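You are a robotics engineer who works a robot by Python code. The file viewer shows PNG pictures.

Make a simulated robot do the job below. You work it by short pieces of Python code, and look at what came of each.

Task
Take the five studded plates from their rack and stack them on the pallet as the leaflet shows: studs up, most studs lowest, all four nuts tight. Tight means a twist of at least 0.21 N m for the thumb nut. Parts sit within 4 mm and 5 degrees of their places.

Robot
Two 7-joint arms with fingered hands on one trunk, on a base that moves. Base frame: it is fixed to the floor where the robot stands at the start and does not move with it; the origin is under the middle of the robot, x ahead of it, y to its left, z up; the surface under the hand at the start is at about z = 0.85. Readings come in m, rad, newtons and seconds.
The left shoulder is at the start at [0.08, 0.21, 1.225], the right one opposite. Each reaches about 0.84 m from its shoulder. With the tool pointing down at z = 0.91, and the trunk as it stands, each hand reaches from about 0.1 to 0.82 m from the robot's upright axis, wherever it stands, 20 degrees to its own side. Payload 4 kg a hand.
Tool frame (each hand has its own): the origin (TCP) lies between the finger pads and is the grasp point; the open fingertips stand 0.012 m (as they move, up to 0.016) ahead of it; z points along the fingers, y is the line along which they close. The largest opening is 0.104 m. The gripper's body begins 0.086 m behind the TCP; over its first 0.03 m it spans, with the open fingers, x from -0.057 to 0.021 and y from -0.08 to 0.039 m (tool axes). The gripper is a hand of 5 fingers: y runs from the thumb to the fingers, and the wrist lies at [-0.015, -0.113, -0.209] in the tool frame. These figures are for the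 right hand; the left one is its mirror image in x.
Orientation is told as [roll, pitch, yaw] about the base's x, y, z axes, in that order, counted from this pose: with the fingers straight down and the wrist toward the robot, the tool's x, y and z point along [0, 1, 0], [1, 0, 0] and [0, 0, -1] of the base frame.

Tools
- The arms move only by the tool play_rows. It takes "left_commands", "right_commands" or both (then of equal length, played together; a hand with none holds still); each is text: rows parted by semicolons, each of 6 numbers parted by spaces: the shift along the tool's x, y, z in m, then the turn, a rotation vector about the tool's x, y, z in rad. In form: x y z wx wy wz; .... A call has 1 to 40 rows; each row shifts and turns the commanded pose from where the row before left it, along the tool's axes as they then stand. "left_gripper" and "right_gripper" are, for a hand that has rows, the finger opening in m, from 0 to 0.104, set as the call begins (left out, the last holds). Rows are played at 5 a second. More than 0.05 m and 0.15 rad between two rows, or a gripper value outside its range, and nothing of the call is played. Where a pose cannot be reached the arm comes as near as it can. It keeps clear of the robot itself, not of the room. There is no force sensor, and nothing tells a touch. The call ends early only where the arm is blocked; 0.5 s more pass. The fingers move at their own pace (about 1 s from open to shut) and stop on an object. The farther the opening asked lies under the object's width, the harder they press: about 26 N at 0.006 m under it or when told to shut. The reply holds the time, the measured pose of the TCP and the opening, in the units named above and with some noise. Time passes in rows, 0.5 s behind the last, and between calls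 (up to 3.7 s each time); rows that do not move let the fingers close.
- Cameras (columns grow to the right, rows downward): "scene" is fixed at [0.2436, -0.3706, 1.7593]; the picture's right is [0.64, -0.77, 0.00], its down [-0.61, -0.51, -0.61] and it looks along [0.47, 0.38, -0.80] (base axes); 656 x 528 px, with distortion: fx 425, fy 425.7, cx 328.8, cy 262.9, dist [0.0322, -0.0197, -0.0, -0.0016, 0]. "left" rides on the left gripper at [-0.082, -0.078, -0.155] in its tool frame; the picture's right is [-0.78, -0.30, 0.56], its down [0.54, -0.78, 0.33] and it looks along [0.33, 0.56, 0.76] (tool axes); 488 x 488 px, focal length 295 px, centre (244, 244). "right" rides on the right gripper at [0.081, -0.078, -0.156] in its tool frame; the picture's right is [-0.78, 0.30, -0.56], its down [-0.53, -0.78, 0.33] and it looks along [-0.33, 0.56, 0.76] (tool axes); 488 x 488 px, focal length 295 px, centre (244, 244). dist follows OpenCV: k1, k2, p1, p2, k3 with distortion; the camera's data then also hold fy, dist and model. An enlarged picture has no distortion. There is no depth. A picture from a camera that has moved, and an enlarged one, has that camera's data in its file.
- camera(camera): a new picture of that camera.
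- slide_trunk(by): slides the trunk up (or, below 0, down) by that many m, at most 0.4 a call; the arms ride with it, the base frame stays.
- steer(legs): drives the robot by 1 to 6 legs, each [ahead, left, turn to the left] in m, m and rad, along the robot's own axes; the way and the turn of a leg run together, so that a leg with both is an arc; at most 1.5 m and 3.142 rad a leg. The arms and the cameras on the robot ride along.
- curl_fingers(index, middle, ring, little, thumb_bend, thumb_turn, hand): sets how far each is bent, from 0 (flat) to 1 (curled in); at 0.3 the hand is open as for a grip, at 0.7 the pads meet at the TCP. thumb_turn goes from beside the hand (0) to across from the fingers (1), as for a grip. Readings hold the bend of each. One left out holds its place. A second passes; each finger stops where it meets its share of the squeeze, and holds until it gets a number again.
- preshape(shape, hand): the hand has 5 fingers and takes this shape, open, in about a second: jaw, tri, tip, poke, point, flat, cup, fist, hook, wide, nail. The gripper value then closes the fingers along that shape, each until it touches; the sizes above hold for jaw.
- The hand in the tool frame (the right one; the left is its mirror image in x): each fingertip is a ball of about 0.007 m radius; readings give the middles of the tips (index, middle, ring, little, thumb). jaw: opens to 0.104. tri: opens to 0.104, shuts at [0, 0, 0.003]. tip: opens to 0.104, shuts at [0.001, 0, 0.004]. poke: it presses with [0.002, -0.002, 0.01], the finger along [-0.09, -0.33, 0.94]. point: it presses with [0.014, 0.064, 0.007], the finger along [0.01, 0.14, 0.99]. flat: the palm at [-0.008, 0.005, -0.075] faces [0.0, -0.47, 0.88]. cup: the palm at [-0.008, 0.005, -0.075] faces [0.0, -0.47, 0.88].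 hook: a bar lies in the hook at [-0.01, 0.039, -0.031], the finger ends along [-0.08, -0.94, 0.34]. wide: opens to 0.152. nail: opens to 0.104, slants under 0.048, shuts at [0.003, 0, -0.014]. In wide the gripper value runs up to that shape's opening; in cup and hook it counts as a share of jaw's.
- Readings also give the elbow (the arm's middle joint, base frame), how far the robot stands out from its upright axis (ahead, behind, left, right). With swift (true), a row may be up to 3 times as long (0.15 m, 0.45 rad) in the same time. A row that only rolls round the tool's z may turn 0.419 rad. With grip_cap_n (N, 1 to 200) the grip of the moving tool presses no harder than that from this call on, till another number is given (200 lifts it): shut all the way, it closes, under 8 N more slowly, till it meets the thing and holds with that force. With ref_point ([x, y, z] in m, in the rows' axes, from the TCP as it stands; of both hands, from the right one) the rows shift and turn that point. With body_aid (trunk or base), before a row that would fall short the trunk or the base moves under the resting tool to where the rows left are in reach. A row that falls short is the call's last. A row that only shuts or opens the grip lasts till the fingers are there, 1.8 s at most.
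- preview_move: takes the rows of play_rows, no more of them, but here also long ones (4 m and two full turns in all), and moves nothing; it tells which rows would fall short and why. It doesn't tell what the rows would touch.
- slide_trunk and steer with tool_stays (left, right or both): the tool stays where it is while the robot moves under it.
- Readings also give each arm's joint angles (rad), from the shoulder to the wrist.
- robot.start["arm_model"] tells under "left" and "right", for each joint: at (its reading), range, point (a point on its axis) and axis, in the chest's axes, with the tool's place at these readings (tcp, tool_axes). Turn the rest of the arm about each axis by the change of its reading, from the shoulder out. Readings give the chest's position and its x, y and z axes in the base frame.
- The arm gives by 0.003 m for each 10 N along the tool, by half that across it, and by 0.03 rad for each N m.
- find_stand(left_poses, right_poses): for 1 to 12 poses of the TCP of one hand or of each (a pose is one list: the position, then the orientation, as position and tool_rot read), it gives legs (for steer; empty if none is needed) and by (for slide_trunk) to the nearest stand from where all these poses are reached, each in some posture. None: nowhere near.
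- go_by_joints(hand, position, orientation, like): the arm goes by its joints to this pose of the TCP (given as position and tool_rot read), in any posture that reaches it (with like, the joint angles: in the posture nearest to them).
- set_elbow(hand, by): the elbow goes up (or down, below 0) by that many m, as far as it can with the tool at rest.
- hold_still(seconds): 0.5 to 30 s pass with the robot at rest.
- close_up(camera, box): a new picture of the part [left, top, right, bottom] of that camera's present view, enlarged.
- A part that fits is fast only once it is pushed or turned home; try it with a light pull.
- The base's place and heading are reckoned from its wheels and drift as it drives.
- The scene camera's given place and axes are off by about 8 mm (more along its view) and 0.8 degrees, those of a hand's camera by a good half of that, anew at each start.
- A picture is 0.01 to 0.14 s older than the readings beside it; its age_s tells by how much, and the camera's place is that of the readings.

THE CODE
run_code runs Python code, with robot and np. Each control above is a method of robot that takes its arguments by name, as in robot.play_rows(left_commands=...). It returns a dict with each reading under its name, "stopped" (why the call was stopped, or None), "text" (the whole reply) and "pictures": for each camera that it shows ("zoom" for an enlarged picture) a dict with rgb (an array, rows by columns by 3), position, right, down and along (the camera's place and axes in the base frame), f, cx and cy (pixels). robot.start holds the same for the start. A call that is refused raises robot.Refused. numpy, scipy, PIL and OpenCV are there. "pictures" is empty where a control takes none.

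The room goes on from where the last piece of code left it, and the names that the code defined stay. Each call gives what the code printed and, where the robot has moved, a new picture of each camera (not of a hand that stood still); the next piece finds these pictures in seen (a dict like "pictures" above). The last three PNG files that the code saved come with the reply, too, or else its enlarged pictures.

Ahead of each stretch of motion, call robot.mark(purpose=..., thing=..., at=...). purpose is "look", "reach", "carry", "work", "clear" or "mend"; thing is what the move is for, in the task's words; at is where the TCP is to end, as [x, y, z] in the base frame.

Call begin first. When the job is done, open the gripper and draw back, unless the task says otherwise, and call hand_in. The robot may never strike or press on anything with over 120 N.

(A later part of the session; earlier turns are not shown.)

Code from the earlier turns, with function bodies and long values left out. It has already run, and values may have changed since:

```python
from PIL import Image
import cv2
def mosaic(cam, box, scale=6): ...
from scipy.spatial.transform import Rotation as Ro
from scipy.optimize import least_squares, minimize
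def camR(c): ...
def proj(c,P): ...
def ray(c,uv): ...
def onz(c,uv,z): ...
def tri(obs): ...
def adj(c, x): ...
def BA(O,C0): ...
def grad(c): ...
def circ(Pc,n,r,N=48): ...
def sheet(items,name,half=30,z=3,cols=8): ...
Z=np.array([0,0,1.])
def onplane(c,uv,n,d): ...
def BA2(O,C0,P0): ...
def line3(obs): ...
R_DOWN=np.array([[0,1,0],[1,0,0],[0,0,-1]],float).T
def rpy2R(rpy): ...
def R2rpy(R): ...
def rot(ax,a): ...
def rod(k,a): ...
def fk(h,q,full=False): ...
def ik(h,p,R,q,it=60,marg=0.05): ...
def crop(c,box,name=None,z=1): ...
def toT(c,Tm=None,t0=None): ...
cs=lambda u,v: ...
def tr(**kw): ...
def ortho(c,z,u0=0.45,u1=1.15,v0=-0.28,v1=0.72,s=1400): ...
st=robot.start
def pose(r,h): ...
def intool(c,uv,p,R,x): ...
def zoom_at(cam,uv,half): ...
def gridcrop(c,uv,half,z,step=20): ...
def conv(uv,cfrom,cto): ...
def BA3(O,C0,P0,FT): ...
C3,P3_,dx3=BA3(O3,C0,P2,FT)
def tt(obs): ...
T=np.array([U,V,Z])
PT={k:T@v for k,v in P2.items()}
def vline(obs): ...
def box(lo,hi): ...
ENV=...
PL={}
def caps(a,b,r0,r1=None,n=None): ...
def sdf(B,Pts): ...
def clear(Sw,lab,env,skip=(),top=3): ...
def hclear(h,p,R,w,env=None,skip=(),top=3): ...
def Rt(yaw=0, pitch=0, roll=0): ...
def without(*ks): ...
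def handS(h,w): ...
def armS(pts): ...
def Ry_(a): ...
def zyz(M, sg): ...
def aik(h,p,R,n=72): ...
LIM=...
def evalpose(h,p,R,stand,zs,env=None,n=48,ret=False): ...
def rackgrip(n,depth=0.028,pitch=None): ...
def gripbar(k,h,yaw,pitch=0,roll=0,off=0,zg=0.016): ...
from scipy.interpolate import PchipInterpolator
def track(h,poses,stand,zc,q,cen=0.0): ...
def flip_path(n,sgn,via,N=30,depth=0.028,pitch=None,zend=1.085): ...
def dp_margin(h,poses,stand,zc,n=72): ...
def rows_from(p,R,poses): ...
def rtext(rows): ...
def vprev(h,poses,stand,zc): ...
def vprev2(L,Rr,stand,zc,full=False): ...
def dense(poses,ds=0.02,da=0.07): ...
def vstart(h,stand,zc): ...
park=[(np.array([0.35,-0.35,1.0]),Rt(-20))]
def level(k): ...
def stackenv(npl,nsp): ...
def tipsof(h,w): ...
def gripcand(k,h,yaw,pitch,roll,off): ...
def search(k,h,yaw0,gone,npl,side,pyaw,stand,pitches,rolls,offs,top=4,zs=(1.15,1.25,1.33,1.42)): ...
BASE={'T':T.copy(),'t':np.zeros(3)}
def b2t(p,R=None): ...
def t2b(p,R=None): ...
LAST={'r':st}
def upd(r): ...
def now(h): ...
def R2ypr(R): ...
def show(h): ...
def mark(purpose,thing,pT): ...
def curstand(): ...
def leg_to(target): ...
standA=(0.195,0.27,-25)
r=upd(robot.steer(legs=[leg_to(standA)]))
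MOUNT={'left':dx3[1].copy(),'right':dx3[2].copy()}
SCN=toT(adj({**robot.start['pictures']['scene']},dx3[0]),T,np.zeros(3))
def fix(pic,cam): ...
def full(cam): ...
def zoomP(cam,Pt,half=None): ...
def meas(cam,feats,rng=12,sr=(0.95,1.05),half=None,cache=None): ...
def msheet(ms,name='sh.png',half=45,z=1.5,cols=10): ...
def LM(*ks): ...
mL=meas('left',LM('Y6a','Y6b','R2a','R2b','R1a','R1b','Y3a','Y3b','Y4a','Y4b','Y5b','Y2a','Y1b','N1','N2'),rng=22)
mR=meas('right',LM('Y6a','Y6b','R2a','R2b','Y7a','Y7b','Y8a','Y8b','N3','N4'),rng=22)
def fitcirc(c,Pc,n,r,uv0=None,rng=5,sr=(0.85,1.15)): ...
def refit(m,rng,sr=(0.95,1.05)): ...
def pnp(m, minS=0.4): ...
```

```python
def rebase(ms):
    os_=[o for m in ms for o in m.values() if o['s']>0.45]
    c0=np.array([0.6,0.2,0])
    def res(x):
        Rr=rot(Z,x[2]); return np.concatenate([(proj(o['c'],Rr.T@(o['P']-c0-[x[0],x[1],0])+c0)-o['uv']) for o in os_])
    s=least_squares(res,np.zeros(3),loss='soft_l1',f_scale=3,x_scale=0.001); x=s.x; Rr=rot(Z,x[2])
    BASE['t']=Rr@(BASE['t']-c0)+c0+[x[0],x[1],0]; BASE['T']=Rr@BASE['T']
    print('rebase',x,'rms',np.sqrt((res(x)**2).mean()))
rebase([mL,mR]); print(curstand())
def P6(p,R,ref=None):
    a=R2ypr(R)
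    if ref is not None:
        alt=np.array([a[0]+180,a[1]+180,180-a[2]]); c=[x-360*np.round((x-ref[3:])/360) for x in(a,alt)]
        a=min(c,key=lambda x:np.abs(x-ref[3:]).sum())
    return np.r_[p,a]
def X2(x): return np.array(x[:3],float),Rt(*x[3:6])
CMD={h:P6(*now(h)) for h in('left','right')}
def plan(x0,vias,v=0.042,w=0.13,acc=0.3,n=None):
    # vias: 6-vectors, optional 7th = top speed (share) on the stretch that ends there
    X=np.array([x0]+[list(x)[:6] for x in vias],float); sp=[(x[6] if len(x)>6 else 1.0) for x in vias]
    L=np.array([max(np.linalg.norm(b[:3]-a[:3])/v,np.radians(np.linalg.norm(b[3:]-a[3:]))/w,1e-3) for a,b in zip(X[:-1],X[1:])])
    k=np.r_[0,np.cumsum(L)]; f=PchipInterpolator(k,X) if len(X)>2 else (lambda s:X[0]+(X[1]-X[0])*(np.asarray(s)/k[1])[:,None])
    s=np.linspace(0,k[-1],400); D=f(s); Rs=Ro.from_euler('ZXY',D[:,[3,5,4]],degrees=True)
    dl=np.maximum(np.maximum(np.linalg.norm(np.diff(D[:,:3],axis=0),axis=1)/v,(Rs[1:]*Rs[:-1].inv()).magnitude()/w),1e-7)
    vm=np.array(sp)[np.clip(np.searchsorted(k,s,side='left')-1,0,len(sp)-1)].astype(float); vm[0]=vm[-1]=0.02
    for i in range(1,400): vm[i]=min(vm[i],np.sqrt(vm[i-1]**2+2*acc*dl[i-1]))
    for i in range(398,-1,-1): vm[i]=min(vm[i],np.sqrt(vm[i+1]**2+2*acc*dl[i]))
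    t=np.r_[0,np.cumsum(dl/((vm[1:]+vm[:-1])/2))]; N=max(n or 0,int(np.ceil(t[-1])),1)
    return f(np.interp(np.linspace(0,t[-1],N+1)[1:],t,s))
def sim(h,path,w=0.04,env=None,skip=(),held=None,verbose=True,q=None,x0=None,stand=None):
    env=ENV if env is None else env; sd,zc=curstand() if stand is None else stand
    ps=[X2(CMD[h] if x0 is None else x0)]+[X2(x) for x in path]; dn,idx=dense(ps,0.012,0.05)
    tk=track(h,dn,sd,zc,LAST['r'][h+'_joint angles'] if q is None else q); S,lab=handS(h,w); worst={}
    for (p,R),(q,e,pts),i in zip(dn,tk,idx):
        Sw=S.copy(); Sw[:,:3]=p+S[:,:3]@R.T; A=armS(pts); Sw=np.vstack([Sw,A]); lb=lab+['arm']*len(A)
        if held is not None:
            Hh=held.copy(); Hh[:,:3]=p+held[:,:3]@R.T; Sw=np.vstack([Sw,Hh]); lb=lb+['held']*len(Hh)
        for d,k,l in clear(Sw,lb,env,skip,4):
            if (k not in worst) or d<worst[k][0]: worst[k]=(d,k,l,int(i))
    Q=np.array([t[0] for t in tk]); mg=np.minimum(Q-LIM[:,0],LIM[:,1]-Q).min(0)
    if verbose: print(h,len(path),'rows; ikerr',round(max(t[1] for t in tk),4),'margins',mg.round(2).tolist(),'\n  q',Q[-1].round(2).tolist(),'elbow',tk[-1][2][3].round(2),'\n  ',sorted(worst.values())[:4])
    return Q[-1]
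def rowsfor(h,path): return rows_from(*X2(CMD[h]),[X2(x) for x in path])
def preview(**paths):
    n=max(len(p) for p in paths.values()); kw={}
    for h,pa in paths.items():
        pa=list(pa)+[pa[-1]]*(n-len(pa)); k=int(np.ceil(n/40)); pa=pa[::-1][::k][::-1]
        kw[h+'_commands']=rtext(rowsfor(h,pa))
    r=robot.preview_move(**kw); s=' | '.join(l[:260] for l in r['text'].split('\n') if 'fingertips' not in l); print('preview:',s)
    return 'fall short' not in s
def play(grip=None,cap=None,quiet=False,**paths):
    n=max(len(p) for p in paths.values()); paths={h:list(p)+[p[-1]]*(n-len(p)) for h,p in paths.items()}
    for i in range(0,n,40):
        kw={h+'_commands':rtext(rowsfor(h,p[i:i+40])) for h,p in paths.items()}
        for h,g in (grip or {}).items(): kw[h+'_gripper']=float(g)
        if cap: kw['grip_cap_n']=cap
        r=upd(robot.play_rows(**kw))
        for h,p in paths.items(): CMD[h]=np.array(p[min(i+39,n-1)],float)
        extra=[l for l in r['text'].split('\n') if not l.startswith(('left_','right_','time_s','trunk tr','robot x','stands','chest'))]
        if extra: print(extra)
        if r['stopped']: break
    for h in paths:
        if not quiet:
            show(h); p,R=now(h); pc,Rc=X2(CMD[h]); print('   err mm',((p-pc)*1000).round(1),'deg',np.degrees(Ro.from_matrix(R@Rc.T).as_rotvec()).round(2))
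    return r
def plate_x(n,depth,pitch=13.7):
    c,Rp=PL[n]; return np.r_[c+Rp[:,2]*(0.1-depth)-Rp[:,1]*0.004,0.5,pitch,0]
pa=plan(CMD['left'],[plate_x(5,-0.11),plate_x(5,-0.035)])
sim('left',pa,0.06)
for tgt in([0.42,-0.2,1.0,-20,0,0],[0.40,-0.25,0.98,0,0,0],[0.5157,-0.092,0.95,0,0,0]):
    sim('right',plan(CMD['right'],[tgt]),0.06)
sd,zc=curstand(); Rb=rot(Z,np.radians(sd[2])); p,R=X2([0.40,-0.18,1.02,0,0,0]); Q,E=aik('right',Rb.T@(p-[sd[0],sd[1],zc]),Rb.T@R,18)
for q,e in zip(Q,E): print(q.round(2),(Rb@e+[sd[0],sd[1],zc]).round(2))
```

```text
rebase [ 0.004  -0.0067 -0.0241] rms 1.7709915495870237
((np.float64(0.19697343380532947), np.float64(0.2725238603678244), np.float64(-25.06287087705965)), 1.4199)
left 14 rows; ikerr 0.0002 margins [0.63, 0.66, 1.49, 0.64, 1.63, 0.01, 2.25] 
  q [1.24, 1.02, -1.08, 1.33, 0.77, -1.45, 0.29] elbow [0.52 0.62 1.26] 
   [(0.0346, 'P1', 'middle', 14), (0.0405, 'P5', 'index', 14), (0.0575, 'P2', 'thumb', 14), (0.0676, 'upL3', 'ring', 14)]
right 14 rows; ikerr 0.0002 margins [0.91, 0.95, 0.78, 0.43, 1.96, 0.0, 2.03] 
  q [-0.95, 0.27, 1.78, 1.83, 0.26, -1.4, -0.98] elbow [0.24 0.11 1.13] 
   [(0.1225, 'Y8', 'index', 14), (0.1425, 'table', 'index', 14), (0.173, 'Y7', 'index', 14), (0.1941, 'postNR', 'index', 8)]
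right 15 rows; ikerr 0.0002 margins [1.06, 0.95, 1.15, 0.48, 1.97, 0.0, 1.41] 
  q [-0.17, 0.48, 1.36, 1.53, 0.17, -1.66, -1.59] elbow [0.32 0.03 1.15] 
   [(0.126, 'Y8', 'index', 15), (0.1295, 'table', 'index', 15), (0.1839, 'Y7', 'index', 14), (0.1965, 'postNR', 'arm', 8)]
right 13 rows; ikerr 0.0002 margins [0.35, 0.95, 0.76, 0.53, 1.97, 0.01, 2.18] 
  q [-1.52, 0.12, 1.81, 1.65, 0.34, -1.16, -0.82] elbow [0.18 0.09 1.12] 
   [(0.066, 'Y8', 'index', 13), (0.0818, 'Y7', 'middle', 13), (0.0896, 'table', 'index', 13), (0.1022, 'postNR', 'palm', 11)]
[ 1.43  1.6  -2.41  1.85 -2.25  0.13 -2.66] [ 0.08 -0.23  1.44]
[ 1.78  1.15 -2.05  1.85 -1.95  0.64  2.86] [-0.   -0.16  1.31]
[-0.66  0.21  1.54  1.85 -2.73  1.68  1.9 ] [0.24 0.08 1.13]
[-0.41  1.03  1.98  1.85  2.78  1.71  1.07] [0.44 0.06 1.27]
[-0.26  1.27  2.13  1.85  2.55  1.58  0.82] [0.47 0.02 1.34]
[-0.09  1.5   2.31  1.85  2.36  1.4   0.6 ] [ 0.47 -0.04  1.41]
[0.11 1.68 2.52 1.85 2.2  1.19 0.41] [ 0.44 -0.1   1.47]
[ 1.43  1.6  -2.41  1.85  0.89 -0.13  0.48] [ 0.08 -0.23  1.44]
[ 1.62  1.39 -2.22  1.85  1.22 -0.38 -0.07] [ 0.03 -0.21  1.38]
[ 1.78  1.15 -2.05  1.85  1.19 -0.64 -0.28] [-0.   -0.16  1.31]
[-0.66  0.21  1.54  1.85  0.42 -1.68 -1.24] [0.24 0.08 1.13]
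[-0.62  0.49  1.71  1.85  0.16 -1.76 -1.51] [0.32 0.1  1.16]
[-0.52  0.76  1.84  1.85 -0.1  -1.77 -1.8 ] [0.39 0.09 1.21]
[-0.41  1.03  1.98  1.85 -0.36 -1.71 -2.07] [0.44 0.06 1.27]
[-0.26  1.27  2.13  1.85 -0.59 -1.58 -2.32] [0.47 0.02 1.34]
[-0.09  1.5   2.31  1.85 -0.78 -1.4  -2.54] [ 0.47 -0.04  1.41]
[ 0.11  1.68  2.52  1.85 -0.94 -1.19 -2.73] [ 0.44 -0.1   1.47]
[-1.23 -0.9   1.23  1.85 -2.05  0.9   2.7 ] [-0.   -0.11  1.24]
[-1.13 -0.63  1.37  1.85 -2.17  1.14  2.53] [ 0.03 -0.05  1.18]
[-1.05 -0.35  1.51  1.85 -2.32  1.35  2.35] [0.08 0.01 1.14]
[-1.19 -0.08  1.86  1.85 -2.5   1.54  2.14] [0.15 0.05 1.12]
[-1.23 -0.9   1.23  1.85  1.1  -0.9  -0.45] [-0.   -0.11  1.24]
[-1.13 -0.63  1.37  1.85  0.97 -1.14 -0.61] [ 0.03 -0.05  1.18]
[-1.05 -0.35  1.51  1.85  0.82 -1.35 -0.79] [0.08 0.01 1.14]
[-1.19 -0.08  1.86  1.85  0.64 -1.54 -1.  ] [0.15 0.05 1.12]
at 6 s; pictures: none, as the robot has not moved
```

```python
def sols(h,x,n=36):
    sd,zc=curstand(); Rb=rot(Z,np.radians(sd[2])); o=np.array([sd[0],sd[1],zc]); p,R=X2(x); Q,E=aik(h,Rb.T@(p-o),Rb.T@R,n); return Q,E@Rb.T+o
def fkT(h,q):
    sd,zc=curstand(); Rb=rot(Z,np.radians(sd[2])); o=np.array([sd[0],sd[1],zc])+Rb@[0.0017,0.0023,0]; p,R,pts,_=fk(h,q,True); return Rb@p+o,Rb@R,pts@Rb.T+o
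q0=np.array(LAST['r']['right_joint angles'])
for x in([0.5157,-0.092,1.0,0,0,0],[0.5157,-0.13,1.1,0,0,0]):
  Q,E=sols('right',x)
  for q,e in zip(Q,E):
    if q[5]<0 and q[1]>0 and q[0]>0.3:
        ps=np.array([fkT('right',q0+(q-q0)*t)[0] for t in np.linspace(0,1,21)]); ln=np.linspace(ps[0],ps[-1],21)
        print(q.round(2),e.round(2),'dev',np.linalg.norm(ps-ln,axis=1).max().round(2),ps[[5,10,15]].round(2).tolist())
```

```text
[ 0.75  1.63 -2.56  1.79 -0.06 -0.4   1.98] [ 0.28 -0.23  1.46] dev 0.52 [[0.63, -0.04, 1.61], [0.69, 0.14, 1.64], [0.74, 0.14, 1.32]]
[ 0.86  1.55 -2.45  1.79  0.16 -0.4   1.63] [ 0.25 -0.24  1.43] dev 0.49 [[0.64, -0.05, 1.6], [0.7, 0.1, 1.62], [0.75, 0.09, 1.32]]
[ 0.96  1.46 -2.35  1.79  0.34 -0.44  1.3 ] [ 0.22 -0.25  1.4 ] dev 0.46 [[0.64, -0.06, 1.58], [0.71, 0.06, 1.59], [0.74, 0.04, 1.3]]
[ 1.05  1.36 -2.25  1.79  0.48 -0.49  1.02] [ 0.19 -0.25  1.37] dev 0.43 [[0.65, -0.07, 1.56], [0.72, 0.01, 1.57], [0.74, -0.01, 1.29]]
[ 1.13  1.25 -2.17  1.79  0.58 -0.56  0.79] [ 0.16 -0.24  1.34] dev 0.4 [[0.65, -0.09, 1.54], [0.72, -0.03, 1.54], [0.72, -0.05, 1.28]]
[ 1.21  1.13 -2.08  1.79  0.63 -0.64  0.59] [ 0.14 -0.22  1.3 ] dev 0.37 [[0.64, -0.1, 1.52], [0.71, -0.07, 1.51], [0.71, -0.09, 1.26]]
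[ 1.28  1.01 -2.01  1.79  0.66 -0.72  0.42] [ 0.12 -0.2   1.27] dev 0.34 [[0.64, -0.11, 1.5], [0.7, -0.1, 1.48], [0.69, -0.12, 1.24]]
[ 1.35  0.89 -1.94  1.79  0.66 -0.81  0.26] [ 0.11 -0.18  1.24] dev 0.31 [[0.64, -0.13, 1.48], [0.69, -0.14, 1.44], [0.67, -0.15, 1.22]]
[ 1.41  0.76 -1.87  1.79  0.65 -0.89  0.12] [ 0.1  -0.15  1.21] dev 0.29 [[0.63, -0.14, 1.46], [0.67, -0.17, 1.41], [0.64, -0.18, 1.2]]
[ 1.46  0.63 -1.8   1.79  0.62 -0.97 -0.02] [ 0.1  -0.11  1.18] dev 0.27 [[0.62, -0.15, 1.44], [0.65, -0.19, 1.37], [0.61, -0.2, 1.17]]
[ 1.51  0.49 -1.74  1.79  0.58 -1.05 -0.15] [ 0.11 -0.08  1.16] dev 0.25 [[0.62, -0.16, 1.42], [0.63, -0.22, 1.34], [0.58, -0.21, 1.15]]
[ 1.56  0.36 -1.67  1.79  0.53 -1.12 -0.28] [ 0.12 -0.04  1.14] dev 0.23 [[0.61, -0.17, 1.4], [0.61, -0.24, 1.31], [0.55, -0.22, 1.12]]
[ 1.58  0.22 -1.58  1.79  0.48 -1.18 -0.41] [ 0.13 -0.    1.13] dev 0.22 [[0.6, -0.18, 1.38], [0.58, -0.25, 1.27], [0.52, -0.23, 1.09]]
[ 1.51  0.09 -1.4   1.79  0.41 -1.24 -0.54] [0.15 0.04 1.12] dev 0.21 [[0.59, -0.18, 1.35], [0.56, -0.26, 1.24], [0.5, -0.22, 1.08]]
[ 0.79  2.03 -2.55  1.9  -0.12 -0.16  2.23] [ 0.26 -0.2   1.57] dev 0.58 [[0.6, -0.04, 1.68], [0.61, 0.19, 1.74], [0.71, 0.18, 1.4]]
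[ 0.91  1.94 -2.4   1.9   0.56 -0.2   1.43] [ 0.23 -0.22  1.54] dev 0.53 [[0.62, -0.04, 1.66], [0.65, 0.15, 1.69], [0.72, 0.12, 1.37]]
[ 1.01  1.84 -2.27  1.9   0.89 -0.29  0.99] [ 0.2  -0.24  1.51] dev 0.49 [[0.63, -0.05, 1.63], [0.67, 0.11, 1.66], [0.72, 0.07, 1.36]]
[ 1.1   1.72 -2.15  1.9   1.01 -0.41  0.75] [ 0.17 -0.25  1.48] dev 0.45 [[0.64, -0.06, 1.61], [0.68, 0.06, 1.63], [0.71, 0.03, 1.36]]
[ 1.17  1.6  -2.04  1.9   1.05 -0.53  0.59] [ 0.15 -0.25  1.44] dev 0.42 [[0.64, -0.08, 1.59], [0.69, 0.02, 1.61], [0.71, -0.02, 1.36]]
[ 1.23  1.47 -1.94  1.9   1.06 -0.66  0.47] [ 0.13 -0.25  1.4 ] dev 0.39 [[0.64, -0.09, 1.56], [0.69, -0.03, 1.58], [0.7, -0.06, 1.35]]
[ 1.27  1.33 -1.85  1.9   1.04 -0.78  0.36] [ 0.12 -0.24  1.35] dev 0.35 [[0.64, -0.1, 1.54], [0.68, -0.07, 1.55], [0.68, -0.09, 1.34]]
[ 1.31  1.2  -1.75  1.9   1.   -0.9   0.26] [ 0.11 -0.22  1.31] dev 0.32 [[0.63, -0.11, 1.51], [0.68, -0.1, 1.52], [0.67, -0.13, 1.32]]
[ 1.33  1.05 -1.66  1.9   0.96 -1.02  0.16] [ 0.11 -0.2   1.27] dev 0.29 [[0.63, -0.12, 1.49], [0.67, -0.13, 1.48], [0.65, -0.15, 1.3]]
[ 1.33  0.91 -1.56  1.9   0.9  -1.13  0.07] [ 0.11 -0.18  1.24] dev 0.26 [[0.62, -0.13, 1.46], [0.65, -0.16, 1.45], [0.63, -0.18, 1.28]]
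[ 1.32  0.77 -1.45  1.9   0.84 -1.24 -0.03] [ 0.12 -0.15  1.2 ] dev 0.23 [[0.62, -0.14, 1.44], [0.64, -0.18, 1.41], [0.61, -0.19, 1.26]]
[ 1.28  0.63 -1.32  1.9   0.76 -1.34 -0.14] [ 0.13 -0.12  1.17] dev 0.2 [[0.61, -0.14, 1.41], [0.62, -0.19, 1.37], [0.59, -0.2, 1.23]]
[ 1.2   0.5  -1.15  1.9   0.68 -1.44 -0.24] [ 0.15 -0.08  1.15] dev 0.18 [[0.6, -0.14, 1.39], [0.6, -0.2, 1.34], [0.57, -0.2, 1.21]]
[ 1.02  0.38 -0.88  1.9   0.59 -1.52 -0.36] [ 0.18 -0.05  1.14] dev 0.15 [[0.6, -0.14, 1.36], [0.59, -0.2, 1.31], [0.56, -0.2, 1.19]]
[ 0.68  0.29 -0.46  1.9   0.49 -1.59 -0.48] [ 0.2  -0.01  1.13] dev 0.12 [[0.6, -0.12, 1.34], [0.59, -0.18, 1.28], [0.55, -0.18, 1.18]]
at 6 s; pictures: none, as the robot has not moved
```

```python
def gbj(h,x,like):
    p,R=t2b(*X2(x)); r=upd(robot.go_by_joints(hand=h,position=[float(a) for a in p],orientation=[float(a) for a in R2rpy(R)],like=[float(a) for a in like]))
    CMD[h]=np.array(x,float); show(h); return r
x=[0.5157,-0.115,1.08,0,0,0]
mark('reach','yellow spacer',x)
r=gbj('right',x,[1.25,0.55,-1.25,1.9,0.72,-1.37,-0.2])
pa=plan(CMD['left'],[plate_x(5,-0.11),plate_x(5,-0.035)])
if preview(left=pa):
    mark('reach','5-stud plate',pa[-1])
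    r=play(left=pa,grip={'left':0.036})
    print(r['left_bend'],r['left_fingertips'],r['chest position'])
```

```text
right t 11.0 [ 0.5146 -0.1148  1.0805] [0.03 0.11 0.11] w 0.1039 q [1.27, 0.45, -1.28, 1.92, 0.63, -1.38, -0.23] elbow [ 0.14 -0.07  1.15]
preview: every row is in reach
["left joints allow a turn about the tool's z of: [1.571, -2.094]"]
left t 14.8 [0.8462 0.5109 1.1205] [ 0.39 13.69  0.17] w 0.0365 q [1.34, 1.2, -1.34, 1.37, 0.99, -1.33, 0.42] elbow [0.52 0.66 1.3 ]
   err mm [-2.5 -0.8  2.5] deg [ 0.17 -0.   -0.11]
[0.56, 0.56, 0.56, 0.56, 0.56, 1.0] [[-0.0061, 0.0244, 0.0037], [0.0107, 0.0253, 0.0047], [0.027, 0.0248, 0.0], [0.0432, 0.028, -0.0124], [-0.0003, -0.0249, 0.0035]] [0.2644, 0.1995, 1.4189]
at 15 s; pictures: scene, right, left
```

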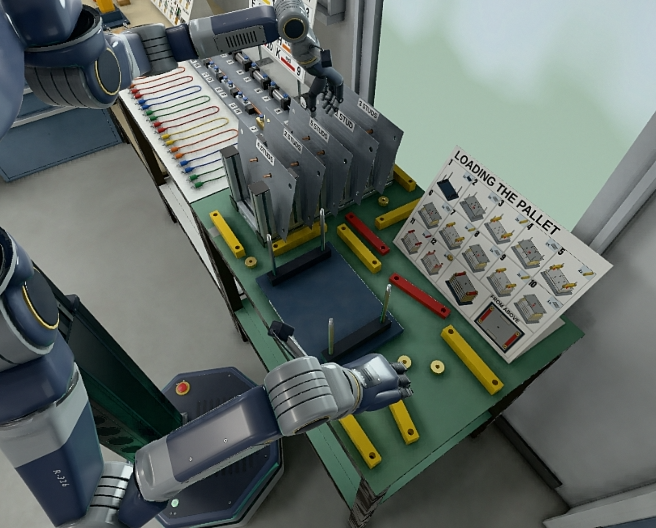

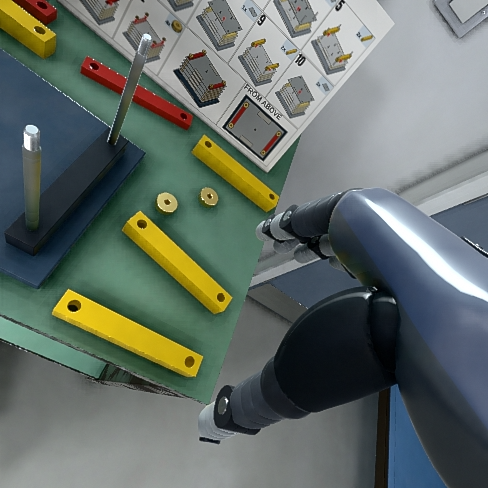

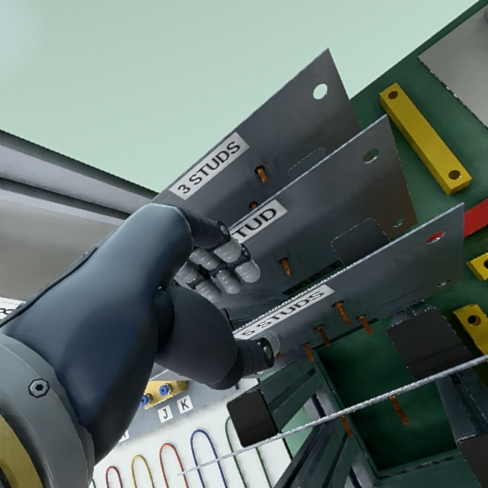

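```python
def plate_holes(c,Rp): return {a+b:c+Rp@np.array([-0.0008,sv*0.125,su*0.07]) for a,su in(('t',1),('b',-1)) for b,sv in(('r',-1),('l',1))}
f=LM('Y4a','Y4b','Y3a')
for n in(3,1,5): f[f'P{n}tr']=(plate_holes(*PL[n])['tr'],PL[n][1][:,0],0.007)
m1=meas('left',f,rng=25,sr=(0.93,1.05)); m2=meas('right',LM('Y6a','Y6b','R2a','R2b','Y7a','Y7b','Y8a','Y8b','Y3b','FR'),rng=20)
msheet([m1,m2],cols=8,half=50)
for m in(m1,m2):
    x,rs=pnp(m); print(x,np.abs(rs).max(1).round(1))
    print({k:((onplane(o['c'],o['uv'],Z if k[0]!='P' else PL[5][1][:,0],o['P']@(Z if k[0]!='P' else PL[5][1][:,0]))-o['P'])*1000).round(1).tolist() for k,o in m.items()})
def overlay(c,h,w,p=None,R=None,boxes=(),z=1):
    im=cv2.resize(c['rgb'],None,fx=z,fy=z,interpolation=cv2.INTER_CUBIC); im=(255*(im/255.)**0.75).astype(np.uint8)
    if h:
        if p is None: p,R=now(h)
        for t in np.array(LAST['r'][h+'_fingertips']):
            q=p+R@t; cv2.polylines(im,[((proj(c,circ(q,q-c['position'],0.007,20))+.5)*z).astype(np.int32)],True,(255,0,255),1)
    for B in boxes:
        cn=np.array([[a,b,d] for a in(-1,1) for b in(-1,1) for d in(-1,1)])*B[2]@B[1].T+B[0]; q=((proj(c,cn)+.5)*z).astype(int)
        for i in range(8):
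            for j in(1,2,4):
                if i&j==0: cv2.line(im,tuple(q[i].tolist()),tuple(q[i|j].tolist()),(0,255,255),1)
    return im
z=zoomP('scene',now('left')[0]+[0,0,0.03]); Image.fromarray(overlay(z,'left',0.036,z=1.5)).save('c1.png')
```

```text
[-0.0007  0.0009  0.0009 -0.0004  0.0031  0.0005] [0.4 0.4 0.2 0.2]
{'Y4a': [1.9, -0.7, 0.0], 'Y4b': [1.8, -0.7, 0.0], 'P3tr': [0.3, -0.7, 1.3], 'P1tr': [0.8, -0.3, 3.1], 'P5tr': [1.0, -0.0, 4.1]}
[ 0.0009 -0.0009  0.0003 -0.0003  0.0009  0.0047] [0.3 0.4 0.2 0.6 0.3 0.  0.1 0.2 0.3 0.1]
{'Y6a': [-0.6, -0.6, 0.0], 'Y6b': [-1.3, -0.6, 0.0], 'R2a': [0.3, -0.7, 0.0], 'R2b': [-0.3, -1.0, 0.0], 'Y7a': [-0.7, 0.3, 0.0], 'Y7b': [-1.4, 0.4, 0.0], 'Y8a': [-0.6, 0.8, 0.0], 'Y8b': [-1.3, 0.9, 0.0], 'Y3b': [0.5, -0.5, 0.0], 'FR': [-0.4, -0.2, 0.0]}
at 15 s; pictures: sh.png, c1.png
```

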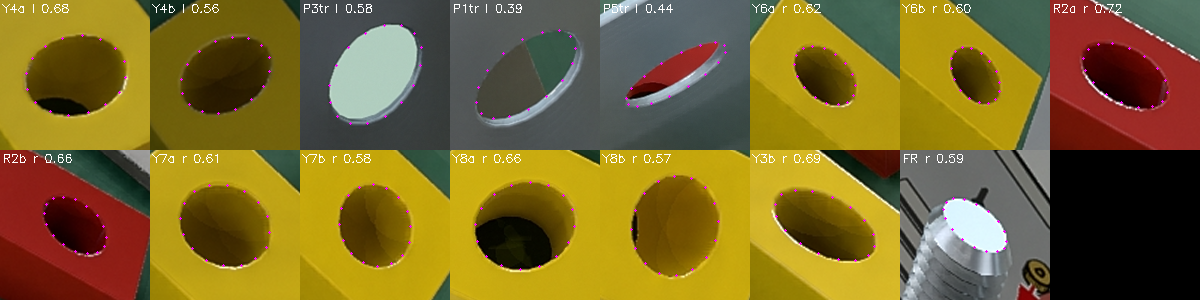

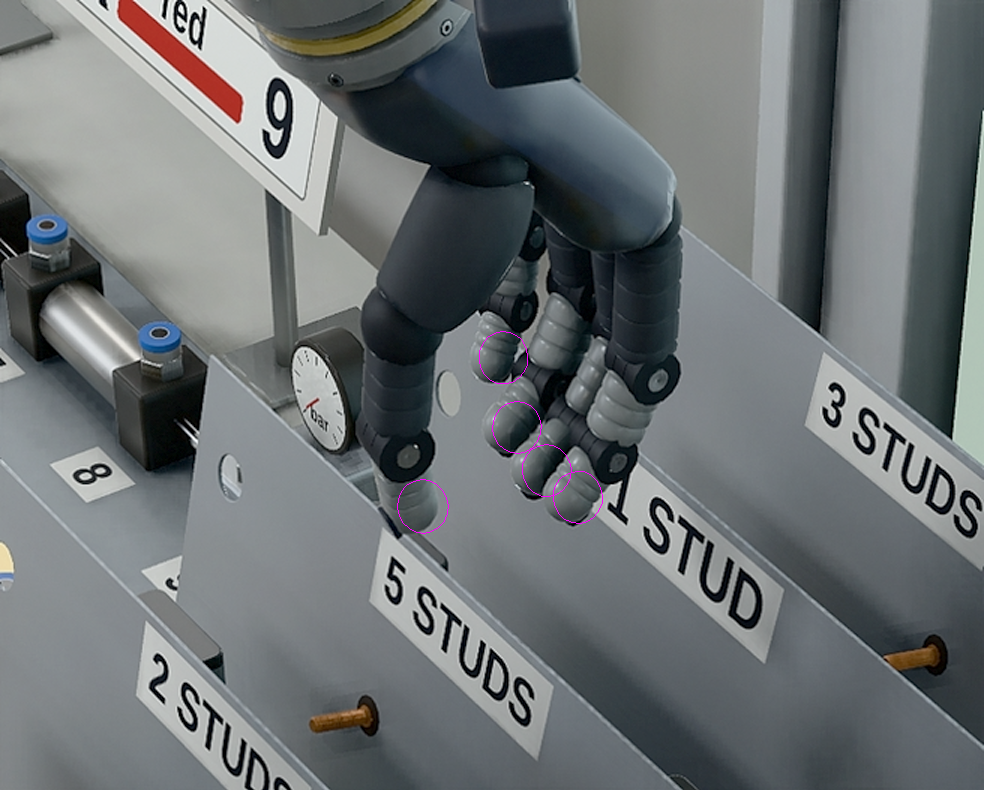

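```python
p,R=now('left'); p=p+[-0.0012,0.0005,0]
for nm,uv,x in[('iPIP',(659,381),-0.0162),('iDIP',(619,461),-0.0141),('itip',(574,500),-0.006),('tIP',(408,455),-0.0106),('tMCP',(402,328),0),('ttip',(414,508),0),('lDIP',(525,311),0.036),('lPIP',(538,238),0.036),('mtip',(538,472),0.011),('mDIP',(590,432),0.003)]:
    print(nm,intool(z,np.array(uv)/1.5,p,R,x))
zl=zoom_at('left',(225,290),110); Image.fromarray((255*(cv2.resize(zl['rgb'],None,fx=1.6,fy=1.6,interpolation=cv2.INTER_CUBIC)/255.)**0.6).astype(np.uint8)).save('c1.png')
```

```text
iPIP [-0.0162  0.0373 -0.0346]
iDIP [-0.0141  0.0314 -0.0106]
itip [-0.006   0.0252  0.0047]
tIP [-0.0106 -0.0394 -0.0188]
tMCP [ 0.     -0.0408 -0.0493]
ttip [-0.     -0.0258  0.004 ]
lDIP [ 0.036   0.0284 -0.0298]
lPIP [ 0.036   0.0278 -0.051 ]
mtip [0.011  0.0243 0.0052]
mDIP [ 0.003   0.0333 -0.0101]
at 15 s; pictures: c1.png
```

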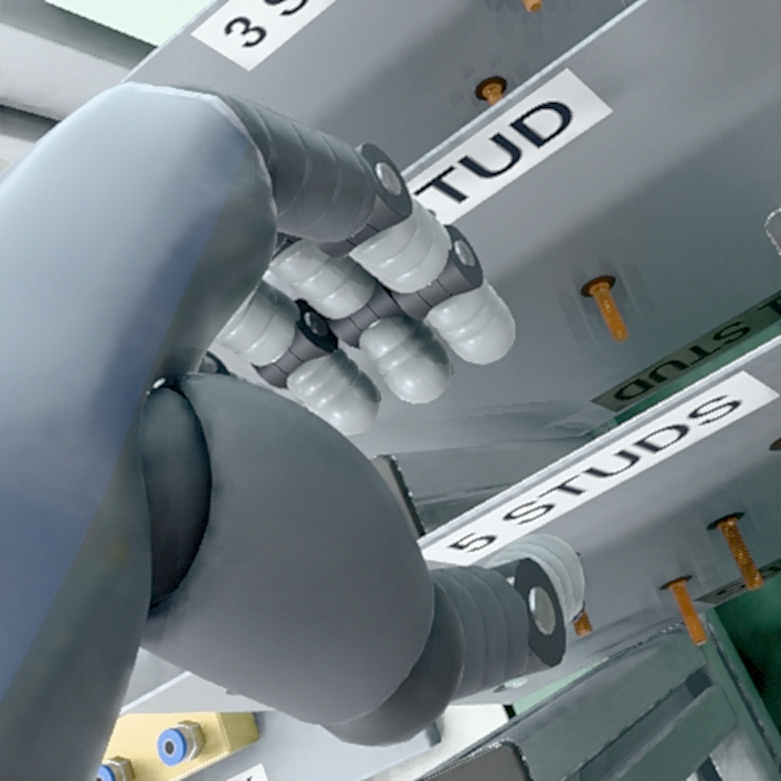

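```python
def handS(h,w):
    y=w/2+0.007; S=[]; lab=[]; I=lambda a:np.interp(w,[0,0.036,0.104],a)
    def add(nm,x): S.append(x); lab.extend([nm]*len(x))
    for nm,xm,xt,zt,pip,dip in [('index',0.010,0.006,0.004,(I([.029,.0373,.044]),I([-.031,-.0346,-.0353])),(I([.018,.0314,.0526]),-.0106)),
                            ('middle',-0.008,-0.011,0.0045,(I([.041,.048,.056]),-.036),(I([.021,.035,.059]),-.0101)),
                            ('ring',-0.026,-0.028,0.0,(I([.037,.044,.054]),-.038),(I([.02,.034,.058]),-.014)),
                            ('little',-0.044,-0.043,I([-.012,-.0124,-.019]),(I([.024,.031,.044]),-.051),(I([.016,.031,.052]),-.03))]:
        m=np.array([xm,0.029,-0.082]); t=np.array([xt,y+(0.003 if nm=='little' else 0),zt]); a=np.array([(xm+xt)/2,*pip]); b=np.array([xt,*dip])
        add(nm,caps(m,a,0.0105,0.009)); add(nm,caps(a,b,0.009,0.008)); add(nm,caps(b,t,0.008,0.007))
    m=np.array([0,-0.022,-0.092]); t=np.array([0,-y,0.003]); mc=np.array([0,I([-.034,-.041,-.043]),-0.047]); ip=np.array([0,I([-.027,-.0394,-.054]),-0.018])
    add('thumb',caps(m,m+(mc-m)*.6,0.018,0.018)); add('thumb',caps(m+(mc-m)*.6,mc,0.018,0.0125)); add('thumb',caps(mc,ip,0.011,0.0095)); add('thumb',caps(ip,t,0.0095,0.0075))
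    for x in(0.005,-0.017,-0.039):
        add('palm',caps((x,0.021,-0.081),(x*0.55-0.007,-0.035,-0.112),0.019,0.024))
    add('wrist',caps((-0.015,-0.05,-0.125),(-0.015,-0.065,-0.145),0.029,0.031)); add('wrist',caps((-0.015,-0.082,-0.168),(-0.015,-0.1135,-0.209),0.043,0.05))
    add('cam',caps((0.083,-0.083,-0.166),(0.04,-0.085,-0.165),0.021,0.013))
    S=np.vstack(S)
    if h=='left': S[:,0]*=-1
    return S,lab
def sync(h,off=(0,0,0)):
    p,R=now(h); CMD[h]=P6(p+np.array(off),R,ref=CMD[h]); return CMD[h]
def grip(h,w,cap=None,rows=1):
    kw={h+'_commands':'; '.join(['0 0 0 0 0 0']*rows),h+'_gripper':float(w)}
    if cap: kw['grip_cap_n']=cap
    r=upd(robot.play_rows(**kw)); show(h); print('   bend',r[h+'_bend'],'tips',r[h+'_fingertips']); return r
sync('left',(-0.001,0.0005,0))
pa=plan(CMD['left'],[np.r_[plate_x(5,0.052),0.5]])
sim('left',pa,0.036)
mark('reach','5-stud plate',pa[-1])
r=play(left=pa)
r=grip('left',0.0)
z=zoomP('scene',now('left')[0]+[0,0,0.03]); Image.fromarray(overlay(z,None,0.036,z=1.3)).save('c1.png')
```

```text
left 6 rows; ikerr 0.0002 margins [0.49, 0.98, 1.1, 1.21, 1.88, 0.69, 2.59] 
  q [1.38, 1.03, -1.46, 1.32, 0.86, -1.16, 0.41] elbow [0.49 0.65 1.26] 
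   [(0.0145, 'P5', 'index', 3), (0.0151, 'upL3', 'little', 6), (0.0198, 'P1', 'middle', 6), (0.0259, 'P2', 'thumb', 6)]
["left joints allow a turn about the tool's z of: [1.571, -2.094]"]
left t 16.4 [0.8286 0.5119 1.0336] [ 0.51 13.75  0.17] w 0.0365 q [1.39, 1.03, -1.46, 1.34, 0.86, -1.17, 0.4] elbow [0.49 0.65 1.26]
   err mm [0.6 0.4 0.2] deg [0.17 0.05 0.01]
left t 18.5 [0.8292 0.5119 1.0341] [ 0.39 13.75  0.17] w 0.0 q [1.39, 1.03, -1.46, 1.34, 0.86, -1.17, 0.4] elbow [0.49 0.65 1.26]
   bend [0.7, 0.71, 0.7, 0.71, 0.7, 1.0] tips [[-0.007, 0.0033, 0.0043], [0.0106, 0.0056, 0.0026], [0.0284, 0.0062, -0.0004], [0.0426, 0.0037, -0.0106], [-0.0005, -0.0067, 0.0035]]
at 19 s; pictures: scene, left, c1.png
```

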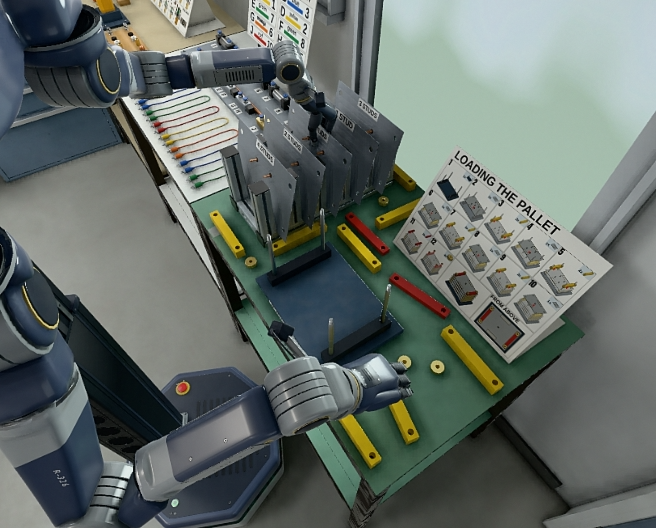

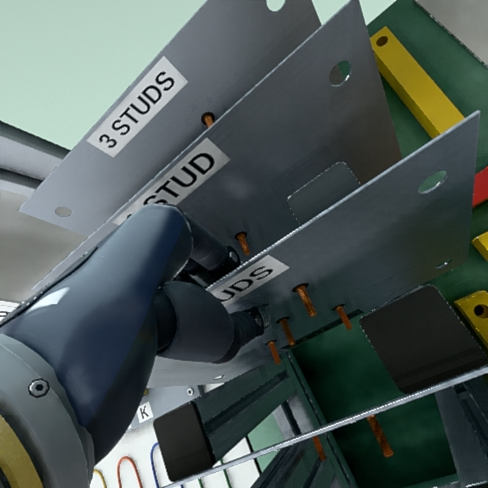

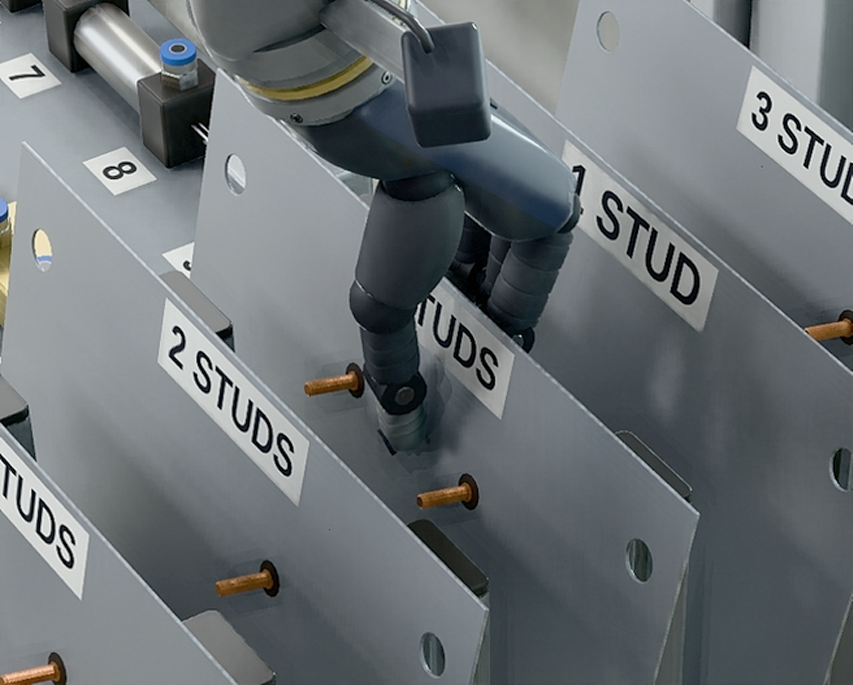

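```python
def plateS(depth,droop=0):
    pts=[(x,0,z) for x in np.linspace(-0.139,0.147,13) for z in np.linspace(-depth,0.2-depth,9)]
    Pp=np.array(pts)@rot([1,0,0],-np.radians(droop)).T
    return np.hstack([Pp,np.full((len(Pp),1),0.003)])
ENV.pop('P5')
x0=CMD['left'].copy(); up=np.array([np.sin(np.radians(9)),0,np.cos(np.radians(9)),0,0,0])
vi=[np.r_[x0+up*0.03,0.4],np.r_[x0+up*0.225,0.8]]
pa=plan(x0,vi)
sim('left',pa,0.002,held=plateS(0.052),skip=('railR','railL'))
mark('carry','5-stud plate',pa[-1])
r=play(left=pa); print(r['left_fingertips'])
```

```text
left 10 rows; ikerr 0.0002 margins [0.49, 0.71, 1.12, 1.2, 1.7, 0.46, 2.58] 
  q [1.23, 1.46, -1.16, 1.27, 1.17, -1.55, 0.39] elbow [0.55 0.65 1.38] 
   [(-0.0014, 'upR3', 'held', 1), (-0.001, 'upL3', 'held', 1), (-0.0008, 'upL2', 'held', 1), (-0.0003, 'upR2', 'held', 1)]
["left joints allow a turn about the tool's z of: [1.571, -1.92]"]
left t 21.2 [0.8632 0.5124 1.2554] [ 0.43 13.58  0.  ] w 0.0 q [1.25, 1.46, -1.16, 1.29, 1.17, -1.55, 0.39] elbow [0.55 0.66 1.38]
   err mm [-0.1  0.8 -0.3] deg [ 0.   -0.12 -0.07]
[[-0.0067, 0.0054, 0.0051], [0.0113, 0.0048, 0.0032], [0.0272, 0.0049, 0.0001], [0.0417, 0.0028, -0.0118], [-0.0012, -0.0063, 0.0024]]
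at 21 s; pictures: scene, left
```

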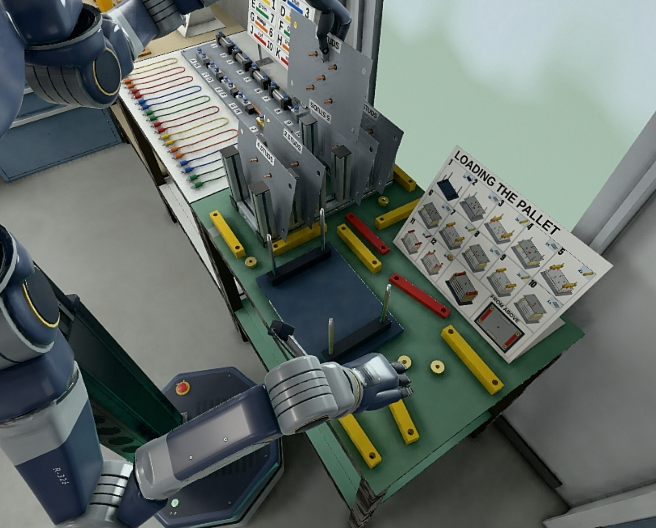

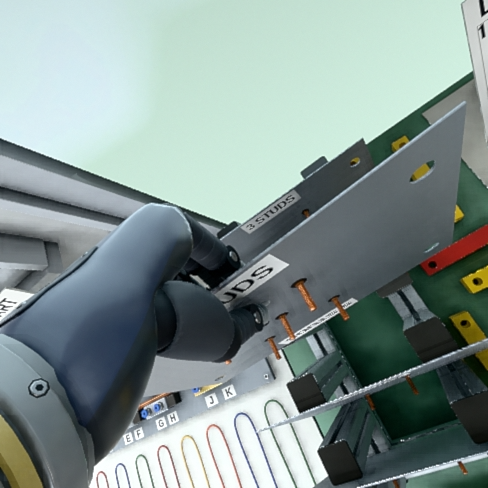

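```python
def undist(pic):
    if 'dist' not in pic: return pic
    K=np.array([[pic['f'],0,pic['cx']],[0,pic['fy'],pic['cy']],[0,0,1]]); K2=K.copy(); K2[1,1]=pic['f']
    d=dict(pic); d['rgb']=cv2.undistort(pic['rgb'],K,pic['dist'],None,K2); return d
def snap(cam): 
    c=fix(undist(robot.camera(camera=cam)['pictures'][cam]),cam); c['cam']=cam; return c
def edgescore(c,A,B):
    gx,gy=grad(c); a=proj(c,A); b=proj(c,B); t=b-a; t/=np.linalg.norm(t,axis=-1,keepdims=True)+1e-9
    mx=a[...,0].astype(np.float32); my=a[...,1].astype(np.float32)
    g=cv2.remap(gx,mx,my,cv2.INTER_LINEAR)*t[...,1:2]-cv2.remap(gy,mx,my,cv2.INTER_LINEAR)*t[...,0:1]
    return np.sqrt(np.minimum(np.linalg.norm(g,axis=-1),0.08)+1e-5).mean(-1)
# plate frame: x along width, y = underside normal (tool y), z = from gripped edge to far edge; origin at centre of the stud face
def outline_plate():
    A=[];D=[]
    for x in np.linspace(-0.14,0.14,29):
        for z_ in(-0.1,0.1): A.append((x,0,z_)); D.append((1,0,0))
    for z_ in np.linspace(-0.097,0.097,21):
        for x in(-0.143,0.143): A.append((x,0,z_)); D.append((0,0,1))
    for x in(-0.125,0.125):
        for z_ in(-0.07,0.07):
            for a in np.linspace(0,2*np.pi,8,endpoint=False): A.append((x+0.007*np.cos(a),0,z_+0.007*np.sin(a))); D.append((-np.sin(a),0,np.cos(a)))
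    A=np.array(A); return A,A+1e-3*np.array(D)
def cem(cams,outl,p,R,c0,G0,sig,it=9,N=1500):
    # object pose in tool frame: rotate about TCP, then shift
    A,B=outl; A=c0+A@G0.T; B=c0+B@G0.T; mu=np.zeros(6); sg=np.array(sig,float); rs=np.random.RandomState(0); Cv=np.diag(sg**2); best=(-1,mu)
    for i in range(it):
        X=rs.multivariate_normal(mu,Cv,N*(3 if i==0 else 1)); X[0]=best[1]; M=R@Ro.from_rotvec(X[:,3:]).as_matrix(); o=p+X[:,:3]@R.T
        Aw=np.einsum('nij,kj->nki',M,A)+o[:,None]; Bw=np.einsum('nij,kj->nki',M,B)+o[:,None]
        s=sum(edgescore(c,Aw,Bw) for c in cams); ix=np.argsort(-s)[:40]; best=(s[ix[0]],X[ix[0]])
        mu=X[ix[:10]].mean(0); Cv=np.cov((X[ix]-mu).T)*1.2+np.diag((sg*0.02)**2)
    M=Ro.from_rotvec(best[1][3:]).as_matrix(); return M@c0+best[1][:3],M@G0,best[0]
HOLES={'nr':(-0.125,0,-0.07),'nl':(0.125,0,-0.07),'fr':(-0.125,0,0.07),'fl':(0.125,0,0.07)}
def posefit(obs,loc,c,G,prior=(0.01,0.1)):
    def res(x):
        M=Ro.from_rotvec(x[3:]).as_matrix()@G
        return np.concatenate([(proj(o['c'],c+x[:3]+M@np.array(loc[k]))-o['uv'])/o.get('sg',1.0) for k,o in obs]+[x[:3]/prior[0],x[3:]/prior[1]])
    s=least_squares(res,np.zeros(6),loss='soft_l1',x_scale=0.001); x=s.x
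    return c+x[:3],Ro.from_rotvec(x[3:]).as_matrix()@G,res(x)[:-6].reshape(-1,2)
HELD={}
def plate_pose(search=True,sig=(0.003,0.002,0.003,0.1,0.03,0.03),pic=True):
    p,R=now('left'); c0,G0=HELD['left']
    if search:
        cams=[snap('scene'),snap('left')]; c0,G0,s=cem(cams,outline_plate(),p,R,c0,G0,sig)
    c,G=p+R@c0,R@G0
    m=meas('scene',{k:(c+G@np.array(v),G[:,1],0.007) for k,v in HOLES.items()},rng=14)
    obs=[(k,o) for k,o in m.items() if o['s']>0.2]
    c,G,rs=posefit(obs,HOLES,c,G); HELD['left']=(R.T@(c-p),R.T@G)
    print('in hand',(HELD['left'][0]*1000).round(1),np.degrees(Ro.from_matrix(HELD['left'][1]).as_rotvec()).round(2),'res',np.abs(rs).max(1).round(1))
    print('holes',{k:(c+G@np.array(v)).round(4).tolist() for k,v in HOLES.items()})
    if pic: msheet([m],half=50)
    return c,G,m
HELD['left']=(np.array([0.004,-0.001,0.048]),np.eye(3))
c,G,m=plate_pose()
B=(c,G,np.array([0.143,0.0001,0.1]))
Image.fromarray(np.hstack([overlay(snap('scene'),None,0,boxes=[B])[:488,200:500],overlay(snap('left'),None,0,boxes=[B])])).save('c1.png')
```

```text
in hand [ 1.9 -0.2 48.7] [-4.99 -0.3  -3.87] res [0.1 0.1 0.1 0.1]
holes {'nr': [0.8713, 0.3897, 1.2763], 'nl': [0.8526, 0.639, 1.2783], 'fr': [0.8504, 0.3893, 1.1379], 'fl': [0.8317, 0.6386, 1.1399]}
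at 21 s; pictures: sh.png, c1.png
```

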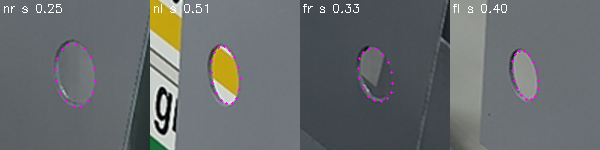

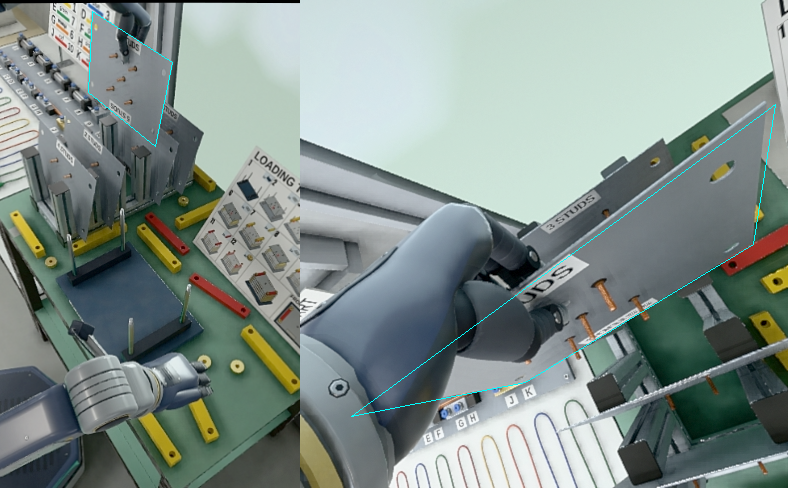

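```python
sync('left')
vi=[[0.80,0.40,1.275,-45,18,0],[0.72,0.27,1.255,-105,42,0],[0.63,0.185,1.20,-155,78,0],[0.585,0.168,1.14,-180,100,0]]
pa=plan(CMD['left'],vi,w=0.115)
for d in(0,30): sim('left',pa,0.002,held=plateS(0.052,d))
ok=preview(left=pa)
```

```text
left 35 rows; ikerr 0.0002 margins [0.63, 0.57, 0.31, 0.77, 1.34, 0.02, 2.34] 
  q [-0.27, 1.39, -2.25, 1.79, 0.74, -1.98, -0.41] elbow [0.59 0.25 1.38] 
   [(0.0371, 'P2', 'held', 5), (0.0483, 'P4', 'held', 11), (0.0604, 'P1', 'held', 14), (0.0634, 'upL3', 'held', 1)]
left 35 rows; ikerr 0.0002 margins [0.63, 0.57, 0.31, 0.77, 1.34, 0.02, 2.34] 
  q [-0.27, 1.39, -2.25, 1.79, 0.74, -1.98, -0.41] elbow [0.59 0.25 1.38] 
   [(0.0202, 'P4', 'held', 29), (0.0298, 'P1', 'held', 1), (0.044, 'postFR', 'held', 35), (0.0442, 'postFL', 'held', 34)]
preview: every row is in reach
at 21 s; pictures: scene
```

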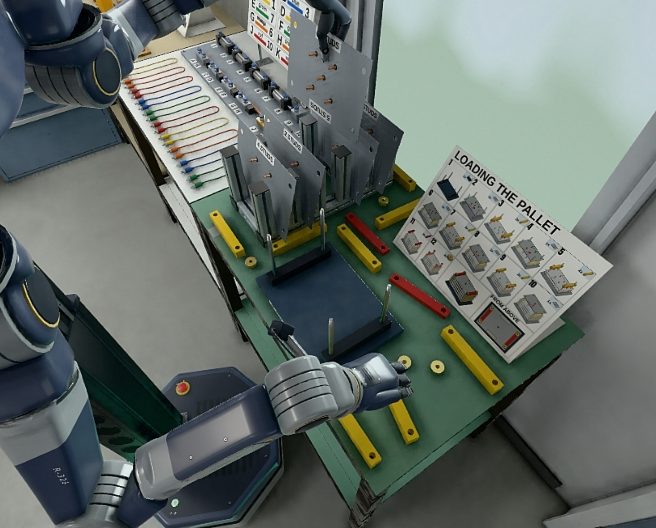

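```python
vi=[[0.80,0.40,1.28,-45,18,0],[0.72,0.26,1.26,-105,42,0],[0.63,0.175,1.21,-155,78,0],[0.585,0.168,1.14,-180,100,0]]
pa=plan(CMD['left'],vi,w=0.115)
ok2=preview(left=list(pa[2::3])+[pa[-1],[0.585,0.168,1.08,-180,112,0],[0.585,0.168,1.0,-180,112,0],[0.585,0.168,0.92,-180,108,0],[0.50,0.168,0.92,-180,95,0]])
if preview(left=pa) and ok2:
    mark('carry','5-stud plate',pa[-1])
    r=play(left=pa); print(r['left_fingertips'])
```

```text
preview: every row is in reach
preview: every row is in reach
["left joints allow a turn about the tool's z of: [1.047, -0.698]"]
left t 29.6 [0.5869 0.1671 1.1395] [179.89  99.9   -0.12] w 0.0 q [-0.4, 1.53, -2.39, 1.8, 0.94, -1.85, -0.26] elbow [0.57 0.21 1.42]
   err mm [ 1.9 -0.9 -0.5] deg [ 0.12  0.1  -0.11]
[[-0.0058, 0.0045, 0.0048], [0.0124, 0.0049, 0.0029], [0.0272, 0.0049, 0.0001], [0.0418, 0.0028, -0.013], [0.0001, -0.0055, 0.0019]]
at 30 s; pictures: scene, left
```

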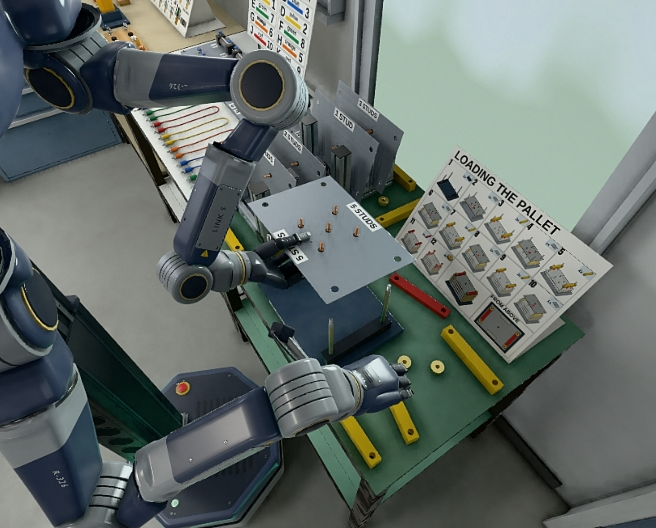

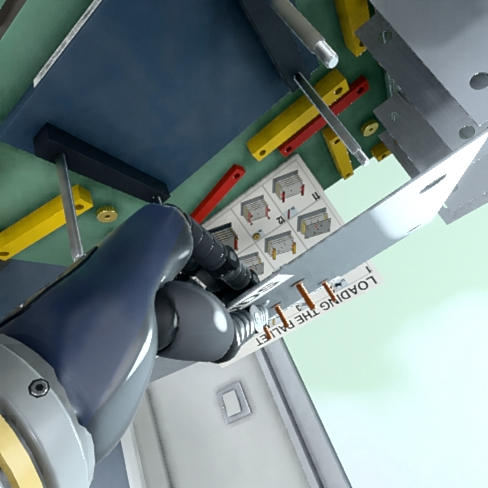

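```python
c0,G0=HELD['left']; M=rot([1,0,0],np.radians(-9)); HELD['left']=(M@c0,M@G0)
c,G,m=plate_pose(sig=(0.003,0.003,0.003,0.1,0.04,0.04))
B=(c,G,np.array([0.143,0.0001,0.1]))
Image.fromarray(np.hstack([overlay(snap('scene'),None,0,boxes=[B])[:488,200:500],overlay(snap('left'),None,0,boxes=[B])])).save('c1.png')
Image.fromarray(np.hstack([gridcrop(o['c'],o['uv'],40,4,10) for o in m.values()])).save('c2.png')
```

```text
in hand [ 3.6 10.6 46.2] [-16.52  -0.54  -2.33] res [0.2 0.1 0.1 0.1]
holes {'nr': [0.5639, 0.2882, 1.1403], 'nl': [0.5655, 0.0384, 1.1499], 'fr': [0.703, 0.2885, 1.1241], 'fl': [0.7046, 0.0387, 1.1338]}
at 30 s; pictures: sh.png, c1.png, c2.png
```

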